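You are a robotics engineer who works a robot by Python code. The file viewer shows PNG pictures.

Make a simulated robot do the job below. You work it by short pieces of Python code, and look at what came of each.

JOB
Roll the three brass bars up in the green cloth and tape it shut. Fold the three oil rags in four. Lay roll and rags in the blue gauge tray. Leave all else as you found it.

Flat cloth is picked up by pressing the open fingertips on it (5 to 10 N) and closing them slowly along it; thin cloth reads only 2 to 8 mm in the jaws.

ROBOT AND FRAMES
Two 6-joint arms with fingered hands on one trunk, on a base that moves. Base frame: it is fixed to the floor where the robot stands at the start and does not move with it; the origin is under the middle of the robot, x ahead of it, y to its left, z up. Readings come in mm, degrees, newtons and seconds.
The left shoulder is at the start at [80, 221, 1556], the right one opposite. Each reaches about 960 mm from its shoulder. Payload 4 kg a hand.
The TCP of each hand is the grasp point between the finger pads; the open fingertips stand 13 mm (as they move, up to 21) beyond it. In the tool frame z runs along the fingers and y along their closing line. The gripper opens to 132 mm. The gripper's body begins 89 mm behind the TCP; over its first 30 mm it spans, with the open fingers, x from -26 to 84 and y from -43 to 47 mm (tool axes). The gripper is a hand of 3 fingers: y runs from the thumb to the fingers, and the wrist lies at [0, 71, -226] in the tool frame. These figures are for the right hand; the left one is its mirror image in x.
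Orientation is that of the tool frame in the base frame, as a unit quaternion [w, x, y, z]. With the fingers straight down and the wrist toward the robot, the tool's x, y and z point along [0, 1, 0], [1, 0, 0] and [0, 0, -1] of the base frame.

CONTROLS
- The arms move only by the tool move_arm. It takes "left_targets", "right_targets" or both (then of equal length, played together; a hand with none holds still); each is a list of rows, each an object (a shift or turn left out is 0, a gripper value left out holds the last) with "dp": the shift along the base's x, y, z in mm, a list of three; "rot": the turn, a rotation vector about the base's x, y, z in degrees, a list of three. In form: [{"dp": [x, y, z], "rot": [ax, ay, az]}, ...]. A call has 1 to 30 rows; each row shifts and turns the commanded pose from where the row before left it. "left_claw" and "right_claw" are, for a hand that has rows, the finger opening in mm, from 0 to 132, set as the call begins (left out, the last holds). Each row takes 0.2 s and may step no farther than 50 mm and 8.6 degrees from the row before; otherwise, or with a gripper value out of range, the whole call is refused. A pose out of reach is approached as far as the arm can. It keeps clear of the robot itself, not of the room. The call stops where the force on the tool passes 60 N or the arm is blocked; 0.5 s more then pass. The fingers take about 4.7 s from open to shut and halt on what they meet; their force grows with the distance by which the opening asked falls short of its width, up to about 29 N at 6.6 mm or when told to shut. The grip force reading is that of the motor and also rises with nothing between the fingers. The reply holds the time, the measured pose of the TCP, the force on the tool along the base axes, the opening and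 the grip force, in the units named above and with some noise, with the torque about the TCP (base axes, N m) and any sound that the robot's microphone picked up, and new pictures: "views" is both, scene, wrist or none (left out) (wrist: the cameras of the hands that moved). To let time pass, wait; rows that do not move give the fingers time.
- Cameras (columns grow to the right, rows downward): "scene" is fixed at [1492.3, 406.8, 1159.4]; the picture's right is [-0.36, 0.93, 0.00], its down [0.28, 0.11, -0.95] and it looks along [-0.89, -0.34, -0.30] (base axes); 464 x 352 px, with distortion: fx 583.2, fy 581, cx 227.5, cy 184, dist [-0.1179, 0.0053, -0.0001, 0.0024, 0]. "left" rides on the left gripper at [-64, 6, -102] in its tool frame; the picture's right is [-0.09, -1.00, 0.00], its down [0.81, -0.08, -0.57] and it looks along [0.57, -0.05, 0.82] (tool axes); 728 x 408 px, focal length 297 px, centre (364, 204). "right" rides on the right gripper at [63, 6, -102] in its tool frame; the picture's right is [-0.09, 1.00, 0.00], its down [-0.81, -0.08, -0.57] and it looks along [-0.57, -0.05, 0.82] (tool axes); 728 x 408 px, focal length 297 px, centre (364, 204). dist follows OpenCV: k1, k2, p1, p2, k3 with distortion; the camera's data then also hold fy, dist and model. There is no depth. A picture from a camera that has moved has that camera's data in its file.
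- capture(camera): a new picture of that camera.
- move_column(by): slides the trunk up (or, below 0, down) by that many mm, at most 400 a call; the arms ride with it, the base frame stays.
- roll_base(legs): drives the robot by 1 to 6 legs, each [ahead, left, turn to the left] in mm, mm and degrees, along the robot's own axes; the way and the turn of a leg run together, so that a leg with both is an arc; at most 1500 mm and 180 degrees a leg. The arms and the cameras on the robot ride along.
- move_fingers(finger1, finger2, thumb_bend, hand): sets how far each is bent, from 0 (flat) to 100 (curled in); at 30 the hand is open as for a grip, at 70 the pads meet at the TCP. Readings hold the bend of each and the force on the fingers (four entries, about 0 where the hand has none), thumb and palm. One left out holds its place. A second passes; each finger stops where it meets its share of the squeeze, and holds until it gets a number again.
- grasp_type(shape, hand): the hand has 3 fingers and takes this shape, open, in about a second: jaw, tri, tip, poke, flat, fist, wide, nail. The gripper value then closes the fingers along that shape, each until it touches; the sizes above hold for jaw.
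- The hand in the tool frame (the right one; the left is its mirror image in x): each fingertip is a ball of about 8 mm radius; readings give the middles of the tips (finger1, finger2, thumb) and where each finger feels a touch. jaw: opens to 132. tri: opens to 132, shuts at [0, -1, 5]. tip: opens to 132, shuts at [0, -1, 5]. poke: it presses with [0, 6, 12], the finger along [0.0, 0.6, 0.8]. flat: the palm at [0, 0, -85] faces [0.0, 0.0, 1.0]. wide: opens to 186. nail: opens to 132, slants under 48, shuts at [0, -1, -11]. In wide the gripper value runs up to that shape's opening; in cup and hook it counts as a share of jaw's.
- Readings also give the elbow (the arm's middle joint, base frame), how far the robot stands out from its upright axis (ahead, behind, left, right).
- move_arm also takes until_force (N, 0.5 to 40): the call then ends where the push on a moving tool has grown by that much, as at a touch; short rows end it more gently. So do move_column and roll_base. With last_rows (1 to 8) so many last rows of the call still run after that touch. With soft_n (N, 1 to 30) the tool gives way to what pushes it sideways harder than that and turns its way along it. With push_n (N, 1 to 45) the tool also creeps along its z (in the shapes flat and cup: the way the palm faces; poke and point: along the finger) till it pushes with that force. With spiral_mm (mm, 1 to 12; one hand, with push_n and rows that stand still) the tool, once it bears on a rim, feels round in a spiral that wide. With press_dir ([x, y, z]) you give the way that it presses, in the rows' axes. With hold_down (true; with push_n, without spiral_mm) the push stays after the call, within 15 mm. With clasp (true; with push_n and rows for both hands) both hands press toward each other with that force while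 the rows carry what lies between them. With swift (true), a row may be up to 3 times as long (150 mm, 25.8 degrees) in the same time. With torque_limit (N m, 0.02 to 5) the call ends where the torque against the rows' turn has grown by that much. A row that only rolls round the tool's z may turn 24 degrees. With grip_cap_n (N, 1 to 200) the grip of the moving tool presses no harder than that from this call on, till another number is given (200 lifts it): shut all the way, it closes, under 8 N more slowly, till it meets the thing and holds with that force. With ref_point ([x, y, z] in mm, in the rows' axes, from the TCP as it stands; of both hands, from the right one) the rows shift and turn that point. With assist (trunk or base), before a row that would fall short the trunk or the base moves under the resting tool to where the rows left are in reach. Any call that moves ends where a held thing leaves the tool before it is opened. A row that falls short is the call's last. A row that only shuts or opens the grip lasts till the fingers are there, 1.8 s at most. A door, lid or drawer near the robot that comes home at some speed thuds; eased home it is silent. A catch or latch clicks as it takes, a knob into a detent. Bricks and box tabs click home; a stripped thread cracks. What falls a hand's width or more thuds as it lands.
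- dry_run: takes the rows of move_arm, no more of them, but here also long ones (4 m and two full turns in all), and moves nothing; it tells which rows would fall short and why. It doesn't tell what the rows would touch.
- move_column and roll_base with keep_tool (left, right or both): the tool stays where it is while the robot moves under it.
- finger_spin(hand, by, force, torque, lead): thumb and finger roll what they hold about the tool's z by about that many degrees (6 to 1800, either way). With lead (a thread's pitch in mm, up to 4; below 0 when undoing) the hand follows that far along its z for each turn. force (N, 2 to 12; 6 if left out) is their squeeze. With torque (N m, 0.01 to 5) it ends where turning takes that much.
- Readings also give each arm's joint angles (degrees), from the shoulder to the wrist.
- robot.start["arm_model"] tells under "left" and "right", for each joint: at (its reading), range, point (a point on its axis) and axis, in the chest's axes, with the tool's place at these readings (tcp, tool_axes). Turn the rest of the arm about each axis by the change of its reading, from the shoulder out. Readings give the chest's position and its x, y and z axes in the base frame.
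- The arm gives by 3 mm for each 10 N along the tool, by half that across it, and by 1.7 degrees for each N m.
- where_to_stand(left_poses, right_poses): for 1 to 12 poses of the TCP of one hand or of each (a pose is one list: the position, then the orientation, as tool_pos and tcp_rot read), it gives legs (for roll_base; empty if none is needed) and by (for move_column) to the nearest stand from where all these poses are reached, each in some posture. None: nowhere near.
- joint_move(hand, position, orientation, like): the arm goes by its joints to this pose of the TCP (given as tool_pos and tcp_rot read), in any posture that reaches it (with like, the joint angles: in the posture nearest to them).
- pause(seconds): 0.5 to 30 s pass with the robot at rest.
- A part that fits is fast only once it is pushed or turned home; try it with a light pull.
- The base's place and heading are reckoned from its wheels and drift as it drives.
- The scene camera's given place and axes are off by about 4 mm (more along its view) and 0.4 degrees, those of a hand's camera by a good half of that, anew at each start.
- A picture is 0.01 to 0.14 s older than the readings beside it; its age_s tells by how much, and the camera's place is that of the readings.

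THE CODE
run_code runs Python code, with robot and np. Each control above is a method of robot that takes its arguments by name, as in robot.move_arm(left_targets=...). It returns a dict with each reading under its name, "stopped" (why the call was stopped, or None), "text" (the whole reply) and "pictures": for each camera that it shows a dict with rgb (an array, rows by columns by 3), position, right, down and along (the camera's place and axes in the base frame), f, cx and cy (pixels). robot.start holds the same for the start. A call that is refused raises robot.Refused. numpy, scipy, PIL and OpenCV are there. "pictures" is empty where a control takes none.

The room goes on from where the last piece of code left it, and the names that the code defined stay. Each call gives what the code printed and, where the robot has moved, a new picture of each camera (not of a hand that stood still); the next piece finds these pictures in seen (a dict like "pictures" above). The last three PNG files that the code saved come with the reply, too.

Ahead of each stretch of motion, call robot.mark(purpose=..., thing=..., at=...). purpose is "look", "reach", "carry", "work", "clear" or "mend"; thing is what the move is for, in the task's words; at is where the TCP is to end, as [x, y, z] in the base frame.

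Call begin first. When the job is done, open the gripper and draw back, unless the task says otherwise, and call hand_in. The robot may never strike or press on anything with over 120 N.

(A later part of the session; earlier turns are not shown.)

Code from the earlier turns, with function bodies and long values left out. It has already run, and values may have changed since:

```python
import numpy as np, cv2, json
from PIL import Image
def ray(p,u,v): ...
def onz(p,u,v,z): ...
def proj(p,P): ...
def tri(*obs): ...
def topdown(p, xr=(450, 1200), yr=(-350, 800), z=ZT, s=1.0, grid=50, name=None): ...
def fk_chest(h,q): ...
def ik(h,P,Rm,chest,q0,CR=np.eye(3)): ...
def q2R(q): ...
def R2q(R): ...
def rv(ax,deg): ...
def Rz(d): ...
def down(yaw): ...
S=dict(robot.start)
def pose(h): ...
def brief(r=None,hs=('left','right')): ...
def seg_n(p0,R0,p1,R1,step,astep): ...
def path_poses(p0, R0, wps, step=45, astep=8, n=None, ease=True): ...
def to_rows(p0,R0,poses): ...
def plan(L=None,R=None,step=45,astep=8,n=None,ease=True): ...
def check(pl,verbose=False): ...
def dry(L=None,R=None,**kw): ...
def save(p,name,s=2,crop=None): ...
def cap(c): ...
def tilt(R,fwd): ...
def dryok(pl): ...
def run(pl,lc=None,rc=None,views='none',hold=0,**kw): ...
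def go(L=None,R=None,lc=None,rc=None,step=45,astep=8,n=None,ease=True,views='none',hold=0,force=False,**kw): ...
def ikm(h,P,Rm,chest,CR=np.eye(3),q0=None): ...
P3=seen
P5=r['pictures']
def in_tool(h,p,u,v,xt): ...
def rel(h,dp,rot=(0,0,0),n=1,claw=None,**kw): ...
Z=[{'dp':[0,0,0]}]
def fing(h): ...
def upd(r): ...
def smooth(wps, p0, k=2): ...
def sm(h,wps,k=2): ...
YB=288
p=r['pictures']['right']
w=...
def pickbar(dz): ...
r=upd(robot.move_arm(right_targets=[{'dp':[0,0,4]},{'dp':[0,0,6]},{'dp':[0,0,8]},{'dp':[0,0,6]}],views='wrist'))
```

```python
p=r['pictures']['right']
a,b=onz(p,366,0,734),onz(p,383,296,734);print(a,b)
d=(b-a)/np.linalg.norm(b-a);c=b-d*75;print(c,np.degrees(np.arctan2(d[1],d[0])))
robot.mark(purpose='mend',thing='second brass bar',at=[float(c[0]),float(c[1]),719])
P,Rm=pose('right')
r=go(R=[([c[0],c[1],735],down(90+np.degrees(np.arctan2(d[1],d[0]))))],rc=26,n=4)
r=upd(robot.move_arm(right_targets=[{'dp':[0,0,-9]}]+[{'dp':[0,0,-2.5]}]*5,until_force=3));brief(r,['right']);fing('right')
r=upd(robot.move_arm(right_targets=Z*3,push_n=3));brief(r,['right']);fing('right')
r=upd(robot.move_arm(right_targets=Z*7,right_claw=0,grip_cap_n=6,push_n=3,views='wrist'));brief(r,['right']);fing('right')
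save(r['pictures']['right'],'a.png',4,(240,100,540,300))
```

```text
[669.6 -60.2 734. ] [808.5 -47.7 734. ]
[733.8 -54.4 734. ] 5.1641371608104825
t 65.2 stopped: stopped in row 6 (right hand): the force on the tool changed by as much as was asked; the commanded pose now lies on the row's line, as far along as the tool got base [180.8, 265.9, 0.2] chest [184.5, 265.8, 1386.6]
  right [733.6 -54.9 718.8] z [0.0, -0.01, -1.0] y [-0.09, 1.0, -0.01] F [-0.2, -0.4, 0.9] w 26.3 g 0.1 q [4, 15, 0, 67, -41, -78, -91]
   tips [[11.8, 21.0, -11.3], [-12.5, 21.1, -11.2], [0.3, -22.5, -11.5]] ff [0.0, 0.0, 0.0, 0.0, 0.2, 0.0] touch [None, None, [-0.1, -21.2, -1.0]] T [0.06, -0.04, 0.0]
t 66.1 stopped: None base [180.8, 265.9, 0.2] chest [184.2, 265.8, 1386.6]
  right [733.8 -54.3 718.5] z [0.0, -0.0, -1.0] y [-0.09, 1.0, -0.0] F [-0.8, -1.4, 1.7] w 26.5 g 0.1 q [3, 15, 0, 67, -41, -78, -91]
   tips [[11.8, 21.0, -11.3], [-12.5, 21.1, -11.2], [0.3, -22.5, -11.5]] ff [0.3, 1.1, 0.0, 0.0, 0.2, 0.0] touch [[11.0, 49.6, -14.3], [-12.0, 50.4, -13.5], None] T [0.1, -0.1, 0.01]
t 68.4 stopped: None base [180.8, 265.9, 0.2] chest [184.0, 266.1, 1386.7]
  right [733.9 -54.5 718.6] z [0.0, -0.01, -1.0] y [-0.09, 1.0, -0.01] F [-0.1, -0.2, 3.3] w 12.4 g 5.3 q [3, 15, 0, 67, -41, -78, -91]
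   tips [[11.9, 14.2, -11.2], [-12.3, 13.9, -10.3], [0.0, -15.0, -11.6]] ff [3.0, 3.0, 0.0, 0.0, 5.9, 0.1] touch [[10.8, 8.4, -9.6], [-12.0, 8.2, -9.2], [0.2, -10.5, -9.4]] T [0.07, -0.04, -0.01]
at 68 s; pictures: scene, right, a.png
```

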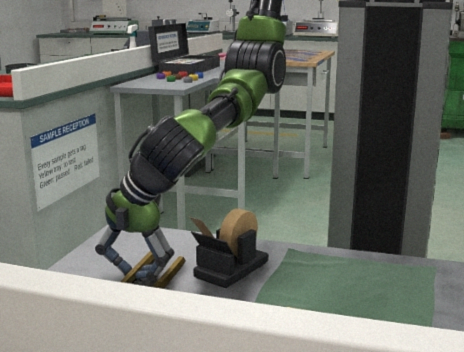

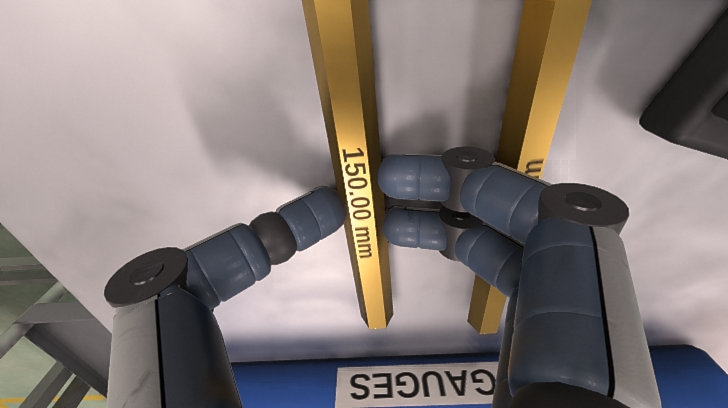

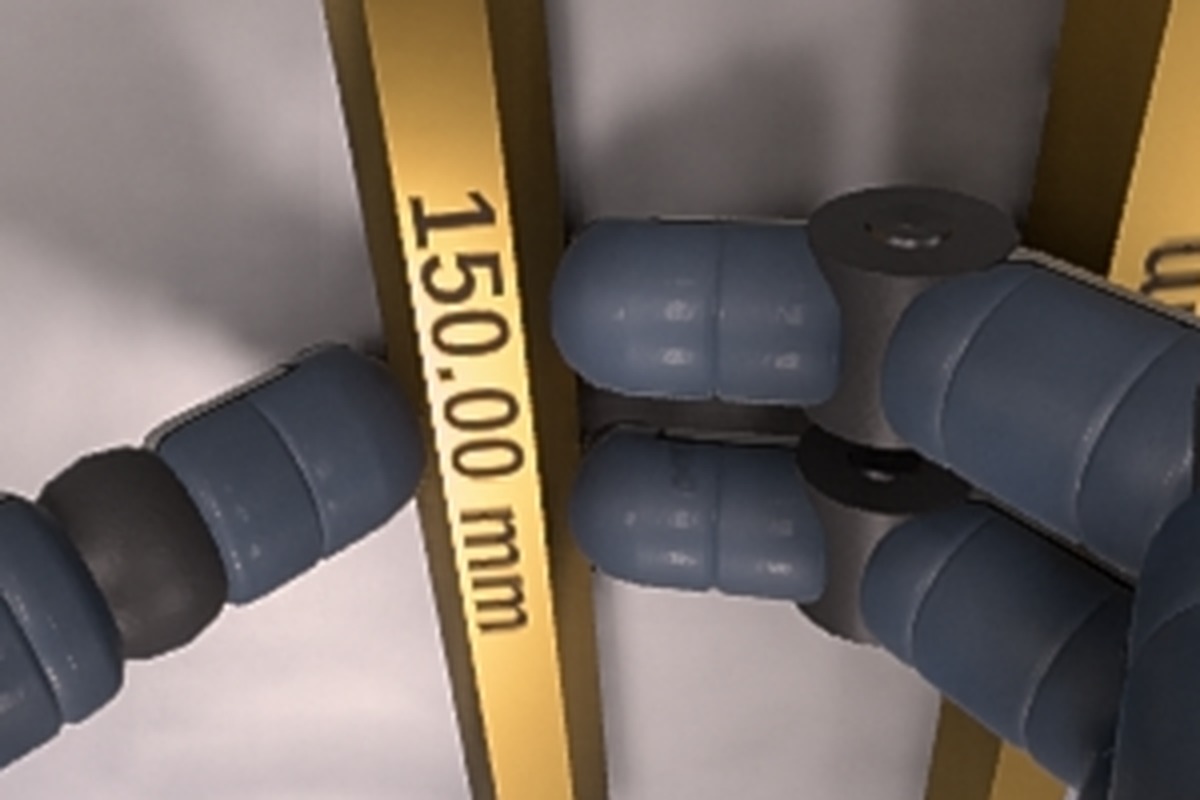

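```python
robot.mark(purpose='carry',thing='second brass bar',at=[750,YB,735])
r=upd(robot.move_arm(right_targets=[{'dp':[0,0,3]},{'dp':[0,0,5]},{'dp':[0,0,7]},{'dp':[0,0,7]}],views='wrist'));brief(r,['right']);fing('right')
```

```text
t 69.6 stopped: stopped in row 4 (right hand): the held thing left the tool; the commanded pose is now the measured one base [180.8, 265.9, 0.2] chest [184.3, 265.9, 1386.6]
  right [734.  -54.4 740.5] z [0.0, -0.0, -1.0] y [-0.09, 1.0, -0.0] F [0.0, -0.2, -0.3] w 4.5 g 0.1 q [3, 14, 0, 72, -40, -81, -94]
   tips [[11.7, 8.7, -12.2], [-12.5, 9.0, -11.4], [0.4, -10.2, -12.8]] ff [0.1, 0.0, 0.0, 0.0, 0.0, 0.0] touch None T [0.0, 0.0, -0.03]
at 70 s; pictures: scene, right
```

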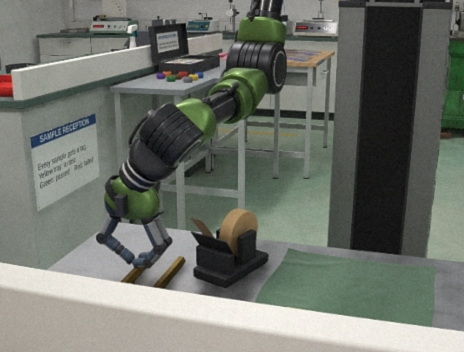

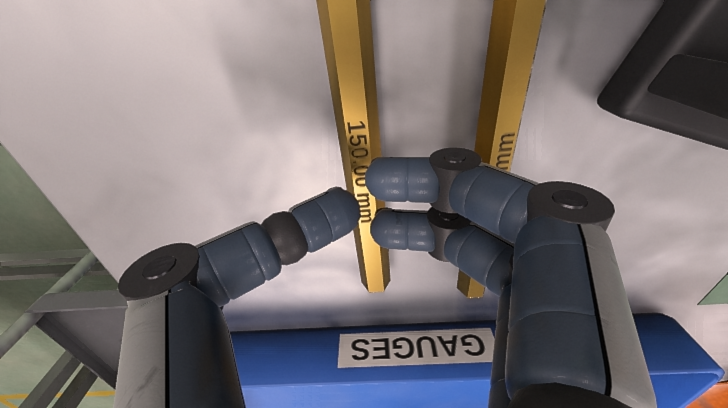

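```python
p=r['pictures']['right']
a,b=onz(p,347,0,734),onz(p,376,291,734);d=(b-a)/np.linalg.norm(b-a);c=b-d*75;ang=np.degrees(np.arctan2(d[1],d[0]));print(c,ang)
def lean(R,deg):  # top of the hand goes toward the fingers' side (tool +y)
    return R@rv([1,0,0],deg)
Rl=lean(down(90+ang),10);print(Rl[:,2]*10,Rl[:,1]*10)
n_=np.array([-d[1],d[0],0]);c2=c-n_*22
robot.mark(purpose='mend',thing='second brass bar',at=[float(c2[0]),float(c2[1]),720])
r=upd(robot.move_arm(right_targets=[{'dp':[0,0,-1]},{'dp':[0,0,-2]},{'dp':[0,0,-3]}],right_claw=26))
r=go(R=[([c[0],c[1],722.5],down(90+ang)),([c2[0],c2[1],723],Rl)],step=7,astep=3,views='wrist');brief(r,['right']);fing('right')
```

```text
[733.  -54.1 734. ] 5.058541301260756
[ 0.2 -1.7 -9.8] [-0.9  9.8 -1.7]
t 72.7 stopped: None base [180.8, 265.9, 0.2] chest [184.3, 266.0, 1386.6]
  right [734.5 -75.6 723.3] z [0.02, -0.17, -0.99] y [-0.09, 0.98, -0.17] F [0.3, 0.5, 0.4] w 26.3 g 0.0 q [2, 15, 0, 65, -51, -78, -86]
   tips [[11.9, 20.7, -11.7], [-12.1, 21.9, -10.8], [-0.4, -22.1, -11.9]] ff [0.0, 0.2, 0.0, 0.0, 0.0, 0.0] touch None T [-0.04, 0.07, 0.0]
at 73 s; pictures: scene, right
```

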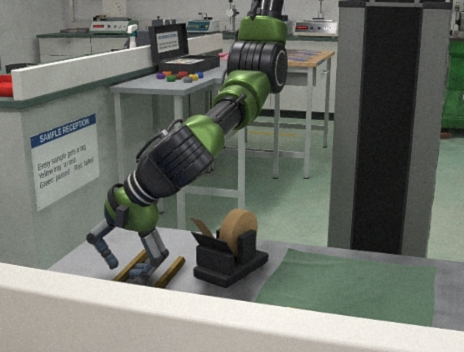

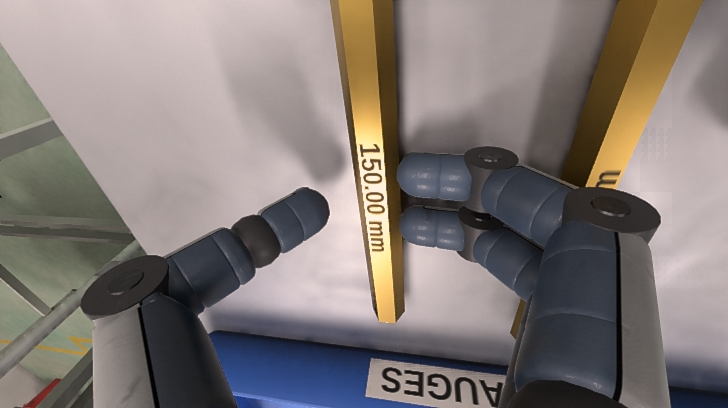

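```python
r=upd(robot.move_arm(right_targets=Z*3,push_n=6));brief(r,['right']);fing('right')
r=upd(robot.move_arm(right_targets=Z*6,right_claw=0,grip_cap_n=16,push_n=5));brief(r,['right']);fing('right')
robot.mark(purpose='carry',thing='second brass bar',at=[750,YB,735])
r=upd(robot.move_arm(right_targets=[{'dp':[0,0,3]},{'dp':[0,0,5]},{'dp':[0,0,7]},{'dp':[0,0,7]}],views='wrist'));brief(r,['right']);fing('right')
```

```text
t 73.8 stopped: None base [180.8, 265.9, 0.2] chest [183.5, 266.4, 1386.8]
  right [734.8 -75.9 719.9] z [0.02, -0.17, -0.99] y [-0.09, 0.98, -0.17] F [-0.2, 1.0, 5.9] w 26.3 g 0.0 q [2, 15, 0, 64, -51, -77, -86]
   tips [[11.9, 20.1, -12.0], [-11.6, 20.4, -11.9], [-0.4, -22.1, -11.9]] ff [2.1, 3.2, 0.1, 0.0, 0.1, 0.0] touch [[11.4, 21.5, -4.0], [-12.1, 22.0, -3.6], None] T [0.08, 0.11, 0.01]
t 76.0 stopped: None base [180.8, 265.9, 0.2] chest [183.7, 266.1, 1386.7]
  right [735.2 -77.4 718.8] z [0.02, -0.17, -0.99] y [-0.09, 0.98, -0.17] F [0.4, -1.0, 5.3] w 12.8 g 16.4 q [2, 15, 0, 63, -51, -77, -86]
   tips [[12.5, 13.2, -11.8], [-12.5, 15.0, -12.1], [-0.3, -13.4, -13.9]] ff [8.2, 5.1, 0.1, 0.0, 13.2, 0.0] touch [[10.7, 9.1, -9.0], [-12.2, 8.6, -10.6], [-0.6, -7.5, -10.5]] T [0.09, 0.13, 0.0]
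t 77.4 stopped: None base [180.8, 265.9, 0.2] chest [184.6, 265.7, 1386.6]
  right [735.  -76.5 738.4] z [0.02, -0.17, -0.99] y [-0.09, 0.98, -0.17] F [0.4, -0.4, -1.8] w 10.1 g 16.3 q [2, 14, 0, 68, -50, -80, -89]
   tips [[11.9, 13.2, -11.5], [-11.7, 14.0, -11.6], [-0.2, -11.3, -14.4]] ff [6.8, 5.6, 0.0, 0.0, 10.2, 0.0] touch [[10.1, 6.7, -5.4], [-13.8, 7.8, -6.4], [0.3, -4.2, -11.2]] T [0.07, 0.08, -0.03]
at 77 s; pictures: scene, right
```

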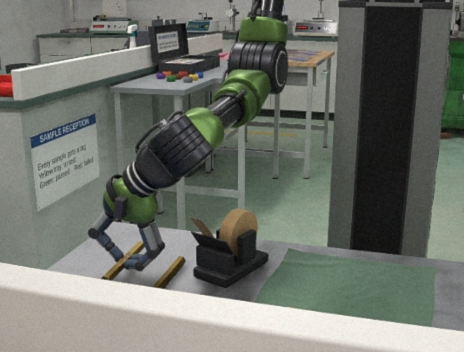

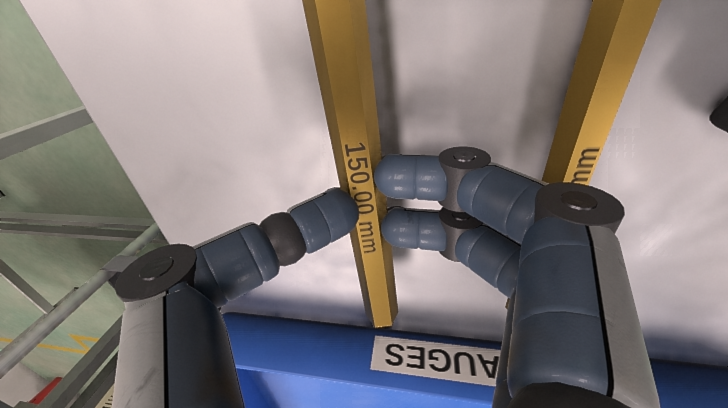

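```python
Rp=lean(down(182.6),15)
w=sm('right',[([738,-75,835],lean(down(108),10)),([745,-10,882],lean(down(140),10)),([750,170,882],lean(down(175),12)),([753,YB,830],Rp),([753,YB,750],Rp)])
r=go(R=w,step=32,astep=6,views='both');brief(r,['right']);fing('right')
p=r['pictures']['right'];save(p,'a.png',3,(200,0,560,408))
```

```text
>> ['right_touch: [[8.9, 7.9, -4.3], [-14.5, 8.2, -4.8], [-0.8, -6.0, -9.7]]']
t 82.2 stopped: None base [180.8, 265.9, 0.2] chest [184.3, 266.8, 1386.6]
  right [753.  287.9 750.9] z [0.26, 0.01, -0.97] y [-0.97, -0.04, -0.26] F [0.1, -0.4, -2.3] w 8.3 g 16.2 q [-33, 9, 0, 75, -40, -41, -128]
   tips [[11.9, 13.2, -11.5], [-11.8, 13.0, -10.9], [0.5, -11.9, -12.4]] ff [8.6, 5.6, 0.1, 0.1, 11.9, 0.0] touch [[8.9, 7.9, -4.3], [-14.5, 8.2, -4.8], [-0.8, -6.0, -9.7]] T [0.06, -0.01, 0.02]
at 82 s; pictures: scene, right, a.png
```

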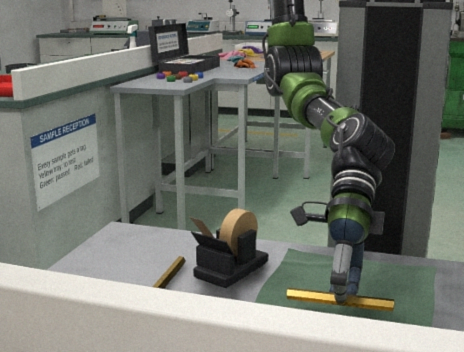

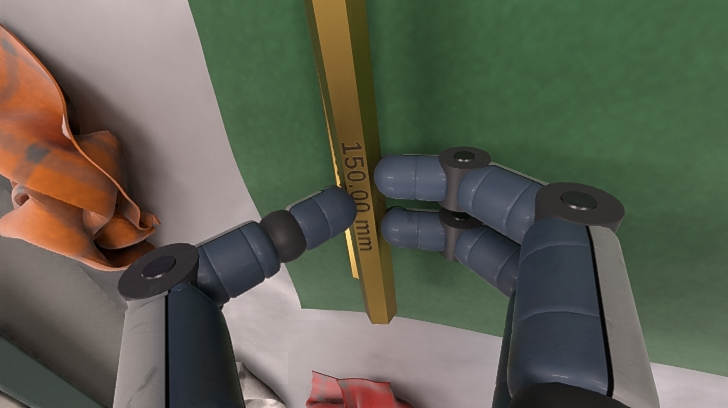

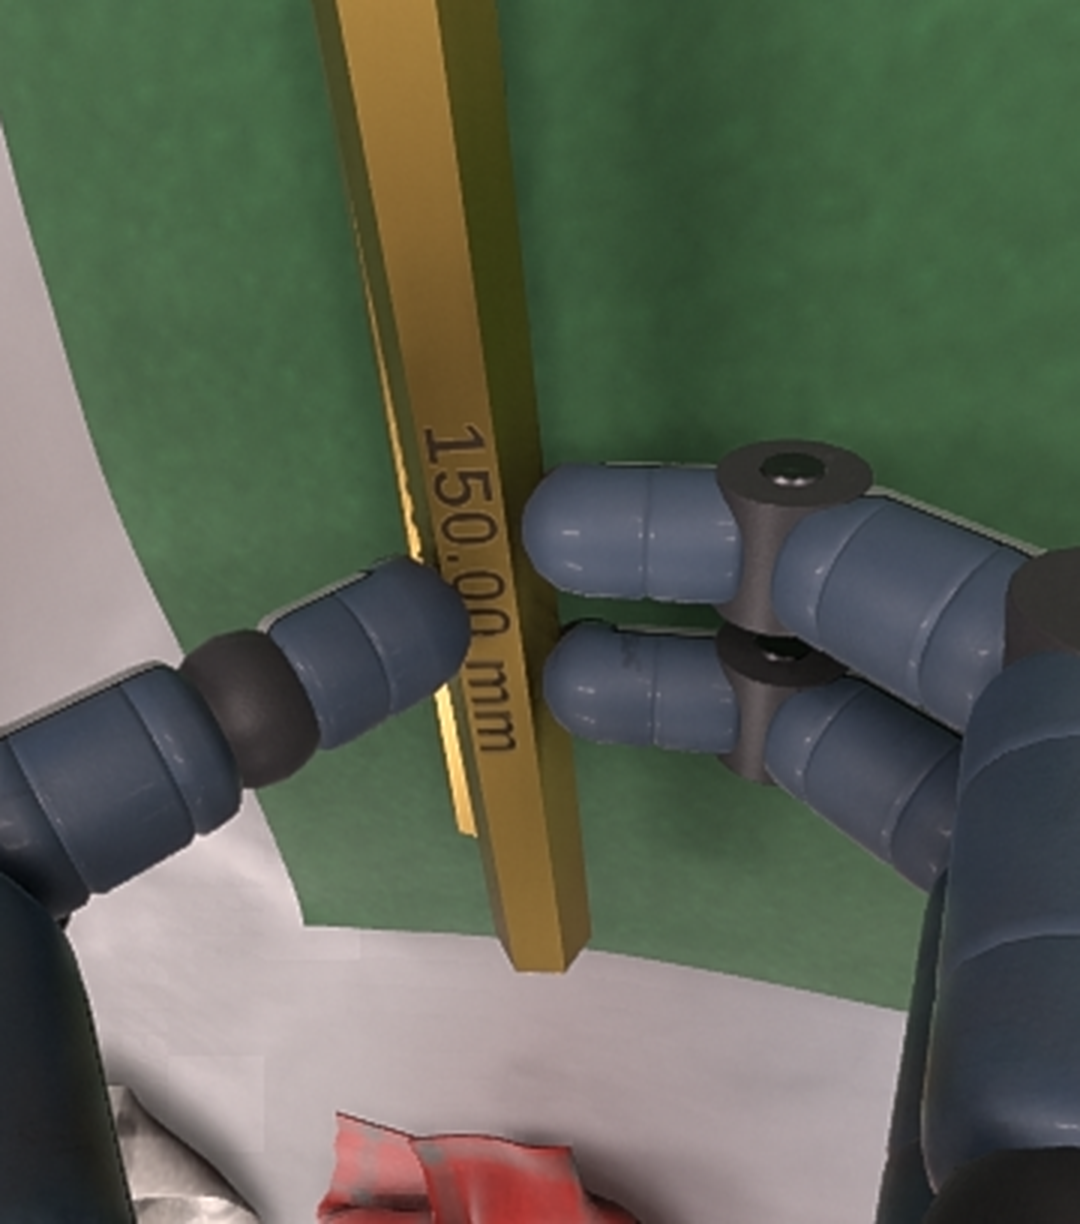

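```python
r=upd(robot.move_arm(right_targets=[{'dp':[-0.5,0,-9]},{'dp':[0,0,-5]}]+[{'dp':[0,0,-1.5]}]*7,until_force=3));brief(r,['right']);fing('right')
robot.mark(purpose='clear',thing='second brass bar',at=[750,YB,760])
r=upd(robot.move_arm(right_targets=[{'dp':[0,0,1]}]+Z*2+[{'dp':[0,0,3]},{'dp':[0,0,8]},{'dp':[0,0,16]}],right_claw=26,views='wrist'));brief(r,['right']);fing('right')
topdown(r['pictures']['right'],(650,900),(130,450),z=735,s=3,grid=20,name='a.png');
```

```text
t 84.9 stopped: stopped in row 9 (right hand): the force on the tool changed by as much as was asked; the commanded pose now lies on the row's line, as far along as the tool got base [180.8, 265.9, 0.2] chest [184.3, 266.8, 1386.6]
  right [752.  287.9 728.7] z [0.26, 0.01, -0.97] y [-0.97, -0.04, -0.26] F [-0.8, -0.9, -1.6] w 8.6 g 16.0 q [-33, 10, 0, 70, -44, -38, -124]
   tips [[11.9, 13.2, -11.5], [-12.1, 12.8, -12.2], [0.5, -11.9, -12.4]] ff [9.3, 5.4, 0.0, 0.1, 13.2, 0.1] touch [[7.9, 6.9, -3.8], [-15.3, 8.0, -5.1], [-0.2, -6.4, -9.6]] T [0.12, -0.07, 0.04]
t 86.7 stopped: None base [180.8, 265.9, 0.2] chest [183.9, 266.7, 1386.6]
  right [752.4 288.  756.8] z [0.26, 0.01, -0.97] y [-0.97, -0.04, -0.26] F [-0.3, -0.6, -0.5] w 26.3 g 0.1 q [-33, 9, 0, 76, -40, -42, -129]
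   tips [[11.7, 21.0, -11.1], [-11.3, 20.4, -10.9], [0.2, -22.3, -11.6]] ff [0.2, 0.0, 0.1, 0.0, 0.1, 0.0] touch None T [0.09, -0.1, 0.01]
at 87 s; pictures: scene, right, a.png
```

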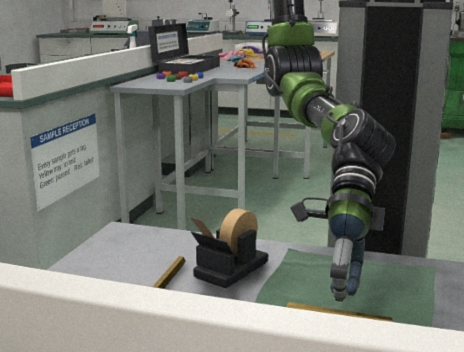

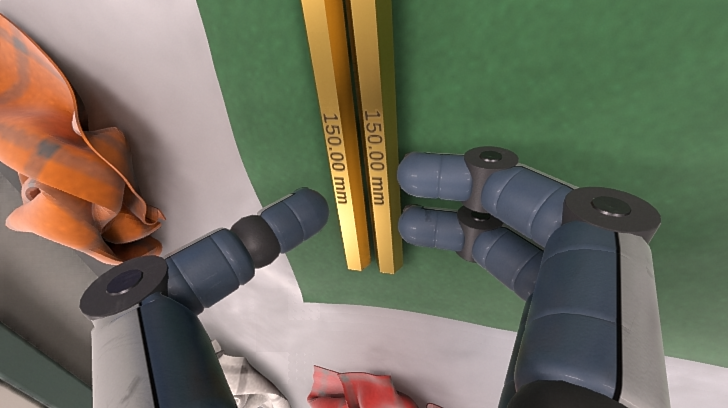

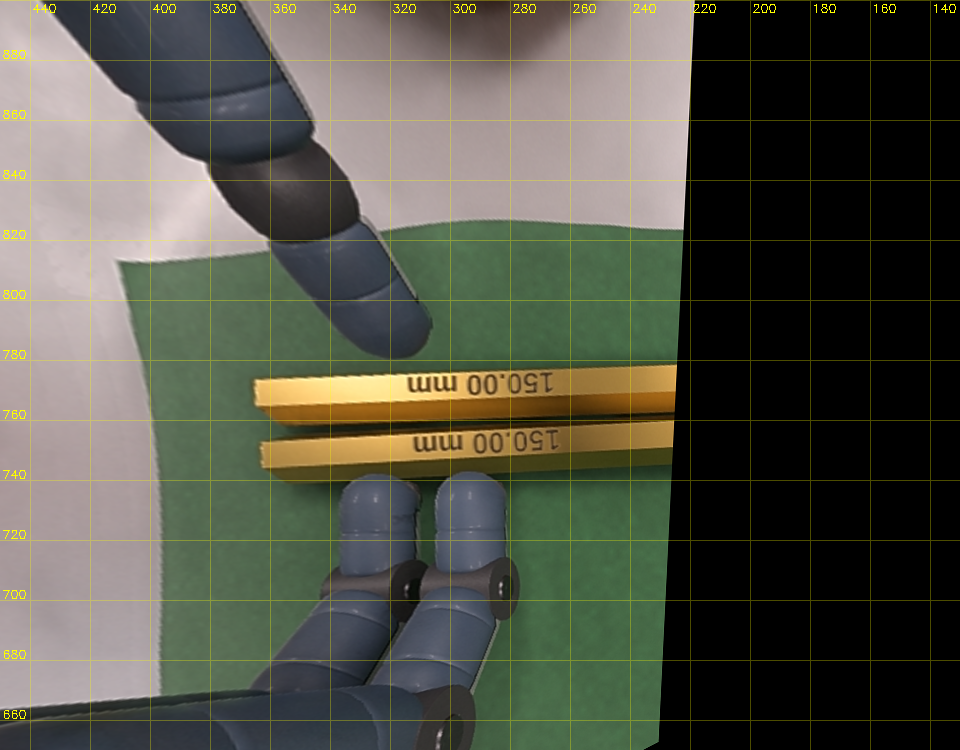

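```python
A=P3['right'];L5=P5['left']
off=np.array([-2.5,-6.5,0])
strip=np.array([[703.2,66.6,786.6],[708.5,90.1,786.6],[750.3,78.9,842.3],[745.3,55.4,841.6]])+off
print(proj(A,strip),'seen',[(280+u/5,30+v/5) for u,v in[(1046,474),(1151,489),(1150,801),(1041,791)]])
pc=np.array([709,41.4,801.5])+off; e=(strip[1]-strip[0]);e/=np.linalg.norm(e);s_=strip[3]-strip[0];s_/=np.linalg.norm(s_)
print(proj(A,[pc,pc+e*70,pc-s_*35]),[(280+u/5,30+v/5) for u,v in[(943,546),(1242,588),(940,392)]])
DP=[]
for a in np.linspace(0,1,5):
    for b in np.linspace(0,1,12): DP.append(strip[0]+(strip[1]-strip[0])*a+(strip[3]-strip[0])*b)
for a in np.linspace(0,70,12):
    for b in np.linspace(0,35,6): DP.append(pc+e*a-s_*b)
    for z in np.linspace(735,775,5): q=pc+e*a-s_*30;DP.append([q[0],q[1],z])
hd=np.array([s_[0],s_[1],0]);hd/=np.linalg.norm(hd)
c0=np.array([640,98,783.])+off
for t in np.linspace(0,2*np.pi,30):
    for a in(-14,0,14): DP.append(c0+e*a+hd*46*np.cos(t)+np.array([0,0,46*np.sin(t)]))
for a in np.linspace(0,70,8):
    for b in np.linspace(0,125,12): DP.append(np.array([702,33,735.])+e*a-hd*b)
DP=np.array(DP)
def handcaps(h,shape,w):
    sx=1 if h=='right' else -1
    if shape=='nail': tip=(w/2+7.5,-11);k2=(w/2+26,-24);k1=(w/2*.6+47,-52)
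    else: tip=(w/2+8,5);k2=(w/2*.75+23,-21);k1=(w/2*.25+41,-48)
    C=[]
    for x,sg in((12,1),(-12,1),(0,-1)):
        ch=[tip,k2,k1,(33,-89)]
        for a,b in zip(ch,ch[1:]): C.append(((x,sg*a[0],a[1]),(x,sg*b[0],b[1]),10.5))
    C+=[((0,-18,-115),(0,18,-115),29),((0,0,-120),(0,20,-160),40),((0,20,-160),(0,71,-226),55),((sx*20,6,-112),(sx*66,6,-108),8),((sx*68,-3,-108),(sx*68,15,-108),17)]
    return C
def clearance(h,P,Rm,pts,shape='jaw',w=30):
    Q=(pts-P)@Rm;best=1e9
    for a,b,rad in handcaps(h,shape,w):
        a=np.array(a,float);b=np.array(b,float);t=np.clip((Q-a)@(b-a)/((b-a)@(b-a)),0,1)
        best=min(best,np.linalg.norm(Q-a-t[:,None]*(b-a),axis=1).min()-rad)
    return best
p=A;im=np.ascontiguousarray(cv2.resize(p['rgb'],None,fx=2,fy=2))
for u,v in proj(p,DP): cv2.circle(im,(int(u*2),int(v*2)),1,(0,255,0),-1)
Image.fromarray(im[:500,700:1300]).resize((1200,1000)).save('a.png')
for dx in(0,8,16):
  for ln in(-7,-12):
    print(dx,ln,[round(clearance('right',np.array([736+dx,y+dx*.1,z]),lean(down(95.6),ln),DP,'nail',26)) for y,z in[(-22,800),(-22,770),(-12,750),(-2,740),(-2,730),(-2,722)]])
print([round(clearance('right',np.array([740,y,720]),lean(down(95.6),10),DP,'nail',26)) for y in(-30,-40,-50)])
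```

```text
[[488.5 124.3]
 [509.3 126.8]
 [509.3 188.6]
 [487.3 186.2]] seen [(489.2, 124.8), (510.2, 127.8), (510.0, 190.2), (488.2, 188.2)]
[[468.2 137.6]
 [529.3 144.9]
 [469.2 107.8]] [(468.6, 139.2), (528.4, 147.6), (468.0, 108.4)]
0 -7 [16, 13, 3, 0, 3, 5]
0 -12 [22, 17, 6, 2, 4, 6]
8 -7 [17, 16, 10, 7, 10, 10]
8 -12 [22, 19, 12, 9, 11, 13]
16 -7 [18, 14, 12, 11, 15, 10]
16 -12 [23, 19, 15, 12, 18, 21]
[-9, -2, 4]
at 87 s; pictures: a.png
```

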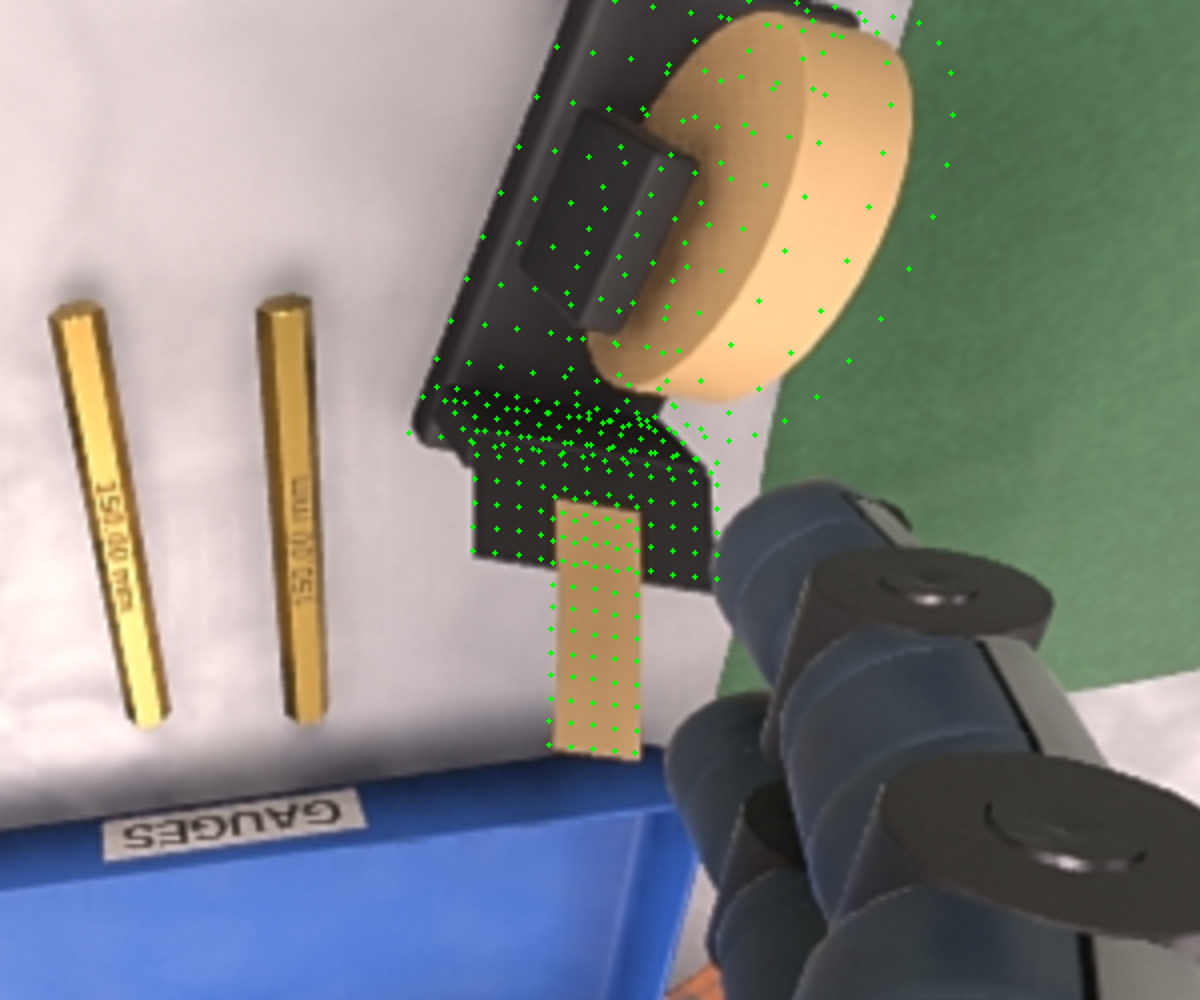

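```python
robot.mark(purpose='reach',thing='third brass bar',at=[744,0,724])
Ra=lean(down(95.6),-10)
w=sm('right',[([752,YB-10,835],lean(down(180),8)),([752,180,880],down(170)),([746,-30,880],down(120)),([744,-42,820],lean(down(97),-8)),([744,-22,765],Ra),([744,-10,748],Ra)])
pl=plan(R=w);print([round(clearance('right',p,R,DP,'nail',26)) for p,R in pl['right']])
assert min(clearance('right',p,R,DP,'nail',26) for p,R in pl['right'])>8
r=go(R=w,views='wrist');brief(r,['right'])
topdown(r['pictures']['right'],(640,860),(-100,130),z=733,s=4,grid=20,name='a.png');
```

```text
[121, 141, 132, 109, 88, 60, 44, 41, 37, 39, 48, 50, 44, 34, 19, 11]
t 90.4 stopped: None base [180.8, 265.9, 0.2] chest [184.3, 266.0, 1386.7]
  right [744.2 -10.8 747.4] z [-0.01, 0.17, -0.99] y [-0.1, 0.98, 0.17] F [-0.7, -0.6, 0.5] w 26.5 g 0.0 q [3, 16, 0, 72, -30, -83, -96]
at 90 s; pictures: scene, right, a.png
```

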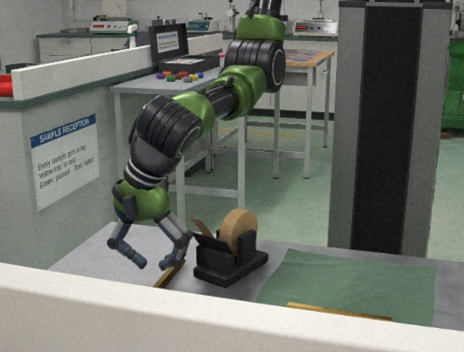

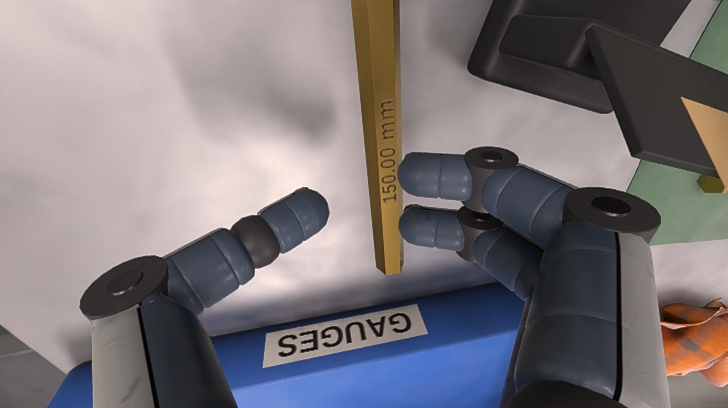

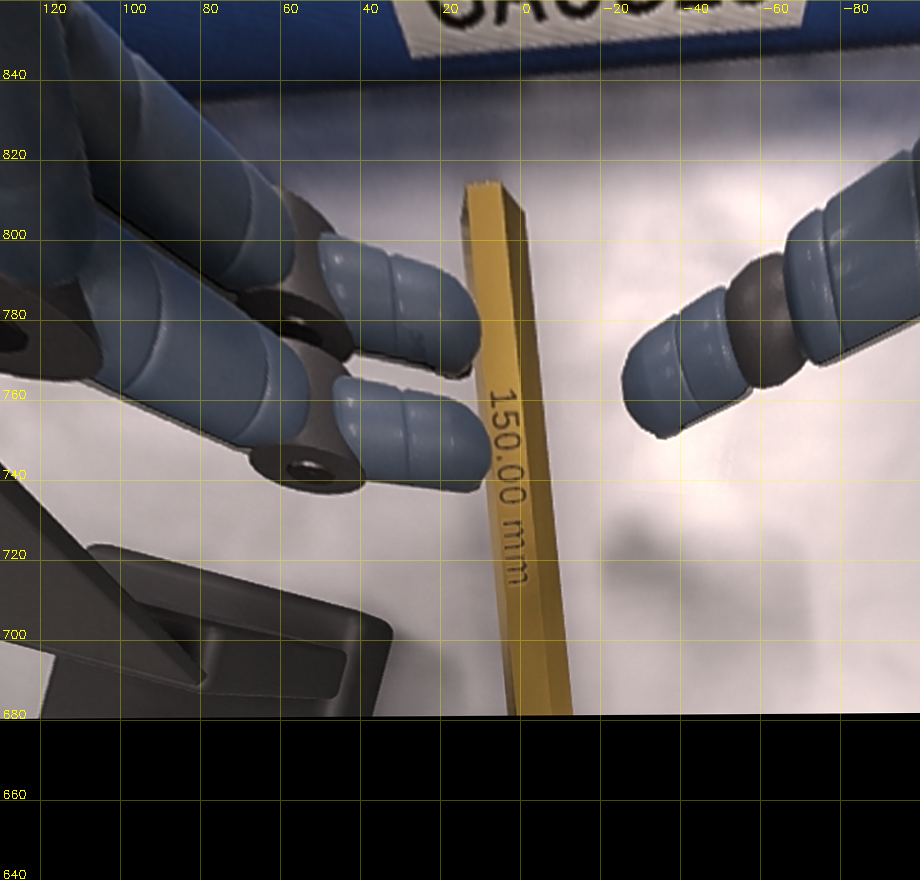

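```python
d=np.array([np.cos(np.radians(5.6)),np.sin(np.radians(5.6)),0]);n_=np.array([-d[1],d[0],0]);b0=np.array([744,-1,0.])
def at(s,z,a=0): return b0-n_*s+d*a+[0,0,z]
Rl=lean(down(95.6),10)
w=[(at(1,736),Ra),(at(0,724.5),Ra),(at(18,722),lean(down(95.6),-2)),(at(45,722),lean(down(95.6),4)),(at(72,722.5),Rl),(at(69,722.5,-7),Rl)]
pl=plan(R=w,step=10,astep=3);print([round(clearance('right',p,R,DP,'nail',26)) for p,R in pl['right']])
robot.mark(purpose='reach',thing='third brass bar',at=[float(v) for v in w[-1][0]])
r=go(R=w,step=10,astep=3,views='wrist');brief(r,['right'])
p=r['pictures']['right']
topdown(p,(640,860),(-160,70),z=733,s=4,grid=20,name='a.png');
```

```text
[10, 9, 12, 13, 15, 12, 15, 17, 19, 20, 21, 20, 20]
t 93.6 stopped: None base [180.8, 265.8, 0.2] chest [184.3, 265.9, 1386.6]
  right [743.1 -70.7 722.7] z [0.02, -0.17, -0.99] y [-0.1, 0.98, -0.17] F [1.0, -0.2, 0.6] w 26.1 g 0.0 q [1, 16, 0, 63, -51, -78, -86]
at 94 s; pictures: scene, right, a.png
```

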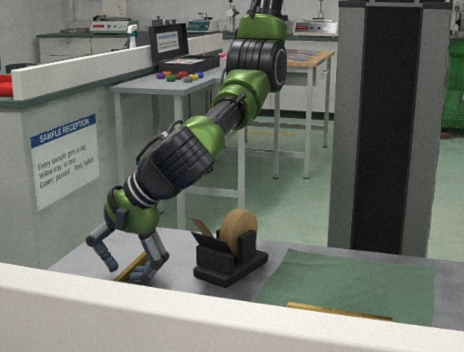

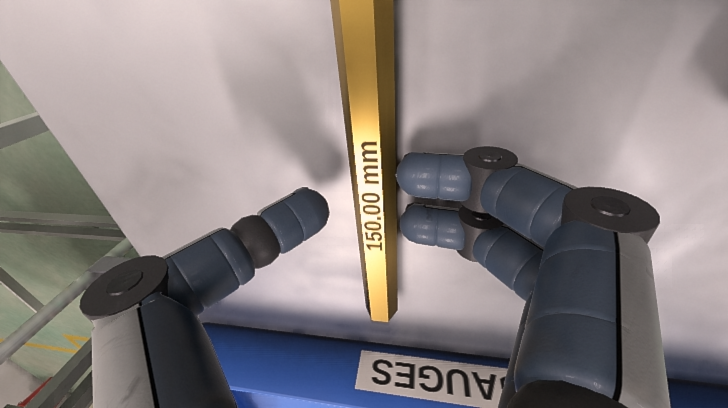

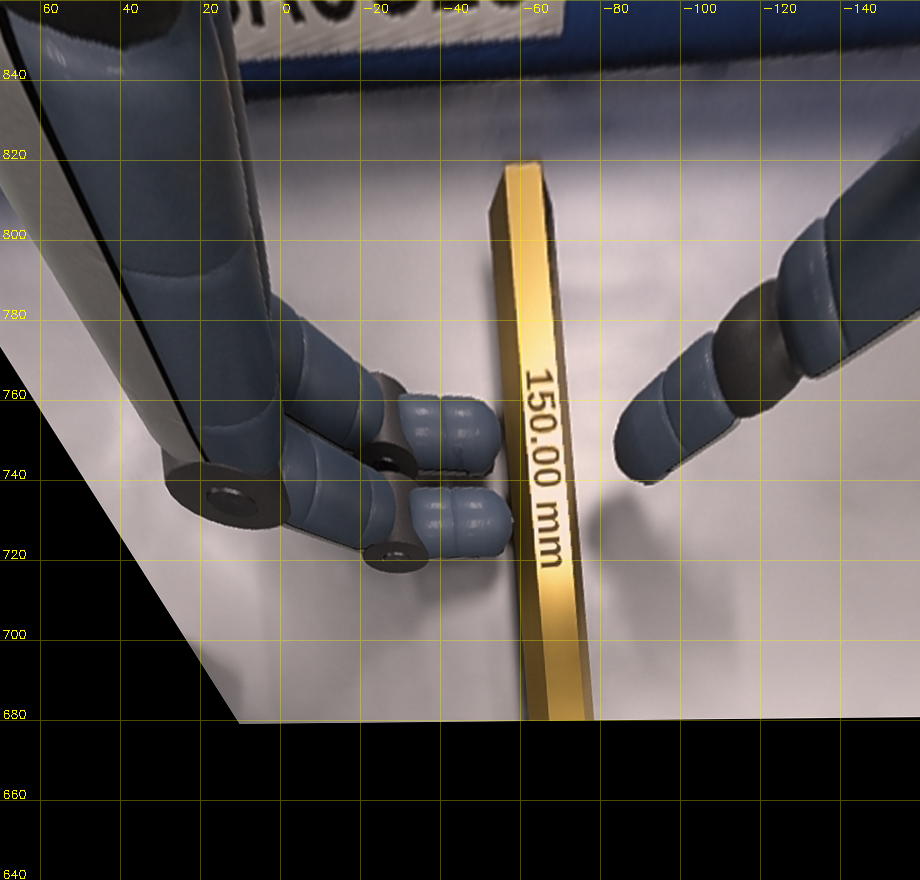

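```python
r=upd(robot.move_arm(right_targets=Z*3,push_n=6))
r=upd(robot.move_arm(right_targets=Z*6,right_claw=0,grip_cap_n=16,push_n=5));brief(r,['right']);fing('right')
robot.mark(purpose='carry',thing='third brass bar',at=[735,YB,730])
r=upd(robot.move_arm(right_targets=[{'dp':[0,0,3]},{'dp':[0,0,5]},{'dp':[0,0,7]},{'dp':[0,0,7]}],views='wrist'));brief(r,['right']);fing('right')
if not r['stopped'] and S['right_grasp_force']>10 and S['right_gripper_width']>8:
    w=sm('right',[([745,-78,835],lean(down(108),10)),([748,-15,884],lean(down(140),8)),([742,170,884],lean(down(175),12)),([736,YB,830],Rp),([735.5,YB,748],Rp)])
    print(min(clearance('right',p,R,DP,'nail',10) for p,R in plan(R=w,step=32,astep=6)['right']))
    r=go(R=w,step=32,astep=6,views='both');brief(r,['right']);fing('right')
```

```text
t 97.0 stopped: None base [180.8, 265.9, 0.2] chest [183.8, 266.1, 1386.7]
  right [743.7 -71.6 718.3] z [0.02, -0.16, -0.99] y [-0.1, 0.98, -0.17] F [0.6, -0.5, 4.6] w 14.0 g 16.4 q [1, 16, 0, 62, -51, -77, -85]
   tips [[11.7, 14.9, -11.8], [-12.5, 14.6, -11.5], [-0.8, -13.7, -13.7]] ff [6.3, 6.6, 0.1, 0.0, 12.2, 0.0] touch [[12.1, 10.0, -10.9], [-10.7, 8.6, -10.5], [0.7, -6.4, -11.9]] T [0.03, 0.14, -0.01]
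t 98.4 stopped: None base [180.8, 265.9, 0.2] chest [184.6, 265.7, 1386.6]
  right [743.6 -71.8 738.1] z [0.02, -0.17, -0.99] y [-0.1, 0.98, -0.17] F [0.6, -0.1, -2.5] w 10.3 g 15.7 q [1, 15, 0, 67, -50, -80, -88]
   tips [[12.9, 14.0, -11.7], [-11.4, 13.7, -11.6], [0.5, -10.2, -13.7]] ff [5.5, 7.0, 0.0, 0.1, 10.6, 0.1] touch [[14.1, 9.5, -5.4], [-8.8, 9.0, -5.1], [0.0, -4.7, -10.6]] T [-0.02, 0.1, -0.04]
38.92903617305964
  >> ['right_touch: [[13.6, 8.0, -5.3], [-9.7, 7.5, -3.6], [0.3, -6.3, -8.9]]']
t 103.3 stopped: None base [180.8, 265.9, 0.2] chest [184.4, 266.7, 1386.6]
  right [735.6 288.4 747.7] z [0.26, 0.01, -0.97] y [-0.97, -0.05, -0.26] F [0.3, -0.7, -2.9] w 8.3 g 15.7 q [-34, 7, 0, 78, -40, -41, -128]
   tips [[12.0, 13.2, -11.9], [-11.4, 13.7, -11.6], [0.3, -11.8, -10.5]] ff [5.6, 8.2, 0.1, 0.0, 11.9, 0.1] touch [[13.6, 8.0, -5.3], [-9.7, 7.5, -3.6], [0.3, -6.3, -8.9]] T [0.12, -0.04, 0.03]
at 103 s; pictures: scene, right
```

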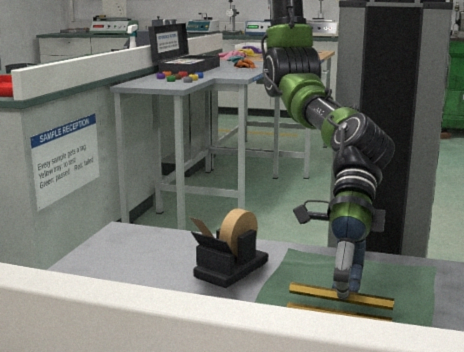

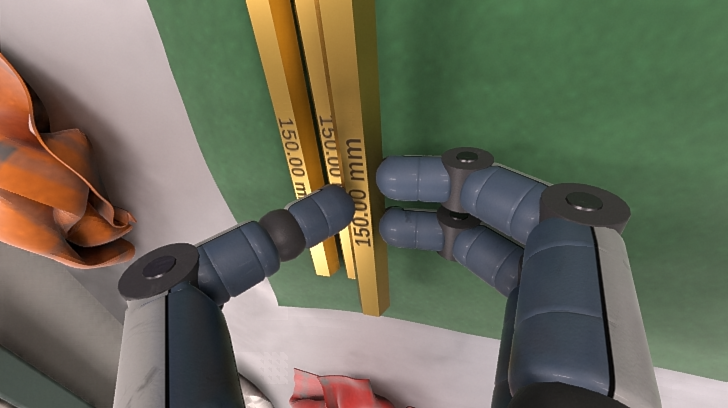

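```python
r=upd(robot.move_arm(right_targets=[{'dp':[-0.5,0,-8],'rot':[0,0,1.5]},{'dp':[0,0,-4]}]+[{'dp':[0,0,-1.5]}]*6,until_force=3));brief(r,['right']);fing('right')
robot.mark(purpose='clear',thing='third brass bar',at=[735,YB,770])
r=upd(robot.move_arm(right_targets=[{'dp':[0,0,1]}]+Z*2+[{'dp':[0,0,3]},{'dp':[0,0,10]},{'dp':[0,-4,18]},{'dp':[0,-6,14]}],right_claw=26,views='wrist'));brief(r,['right']);fing('right')
topdown(r['pictures']['right'],(650,900),(130,450),z=735,s=3,grid=20,name='a.png');
topdown(cap('left'),(480,900),(100,480),z=722,s=2.5,grid=20,name='b.png');
```

```text
t 105.7 stopped: stopped in row 8 (right hand): the force on the tool changed by as much as was asked; the commanded pose now lies on the row's line, as far along as the tool got base [180.8, 265.9, 0.2] chest [184.4, 266.7, 1386.6]
  right [734.7 288.1 729.2] z [0.26, 0.02, -0.96] y [-0.96, -0.07, -0.26] F [0.3, -1.1, -2.0] w 8.5 g 16.1 q [-34, 7, 0, 74, -42, -38, -126]
   tips [[12.0, 13.2, -11.9], [-11.4, 13.7, -11.6], [0.1, -12.3, -12.2]] ff [6.5, 9.1, 0.1, 0.0, 13.9, 0.1] touch [[14.2, 8.1, -5.0], [-8.3, 8.2, -4.1], [0.7, -5.7, -9.6]] T [0.15, 0.04, 0.05]
t 107.6 stopped: None base [180.8, 265.9, 0.2] chest [183.9, 266.5, 1386.6]
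  right [734.3 278.8 775. ] z [0.26, 0.03, -0.96] y [-0.96, -0.07, -0.26] F [-0.2, -0.3, -0.4] w 25.9 g 0.0 q [-33, 5, 0, 85, -35, -43, -136]
   tips [[12.0, 20.6, -10.6], [-12.1, 21.0, -11.2], [0.2, -22.3, -11.8]] ff [0.0, 0.1, 0.0, 0.1, 0.0, 0.0] touch None T [0.04, -0.06, -0.01]
at 108 s; pictures: scene, right, a.png, b.png
```

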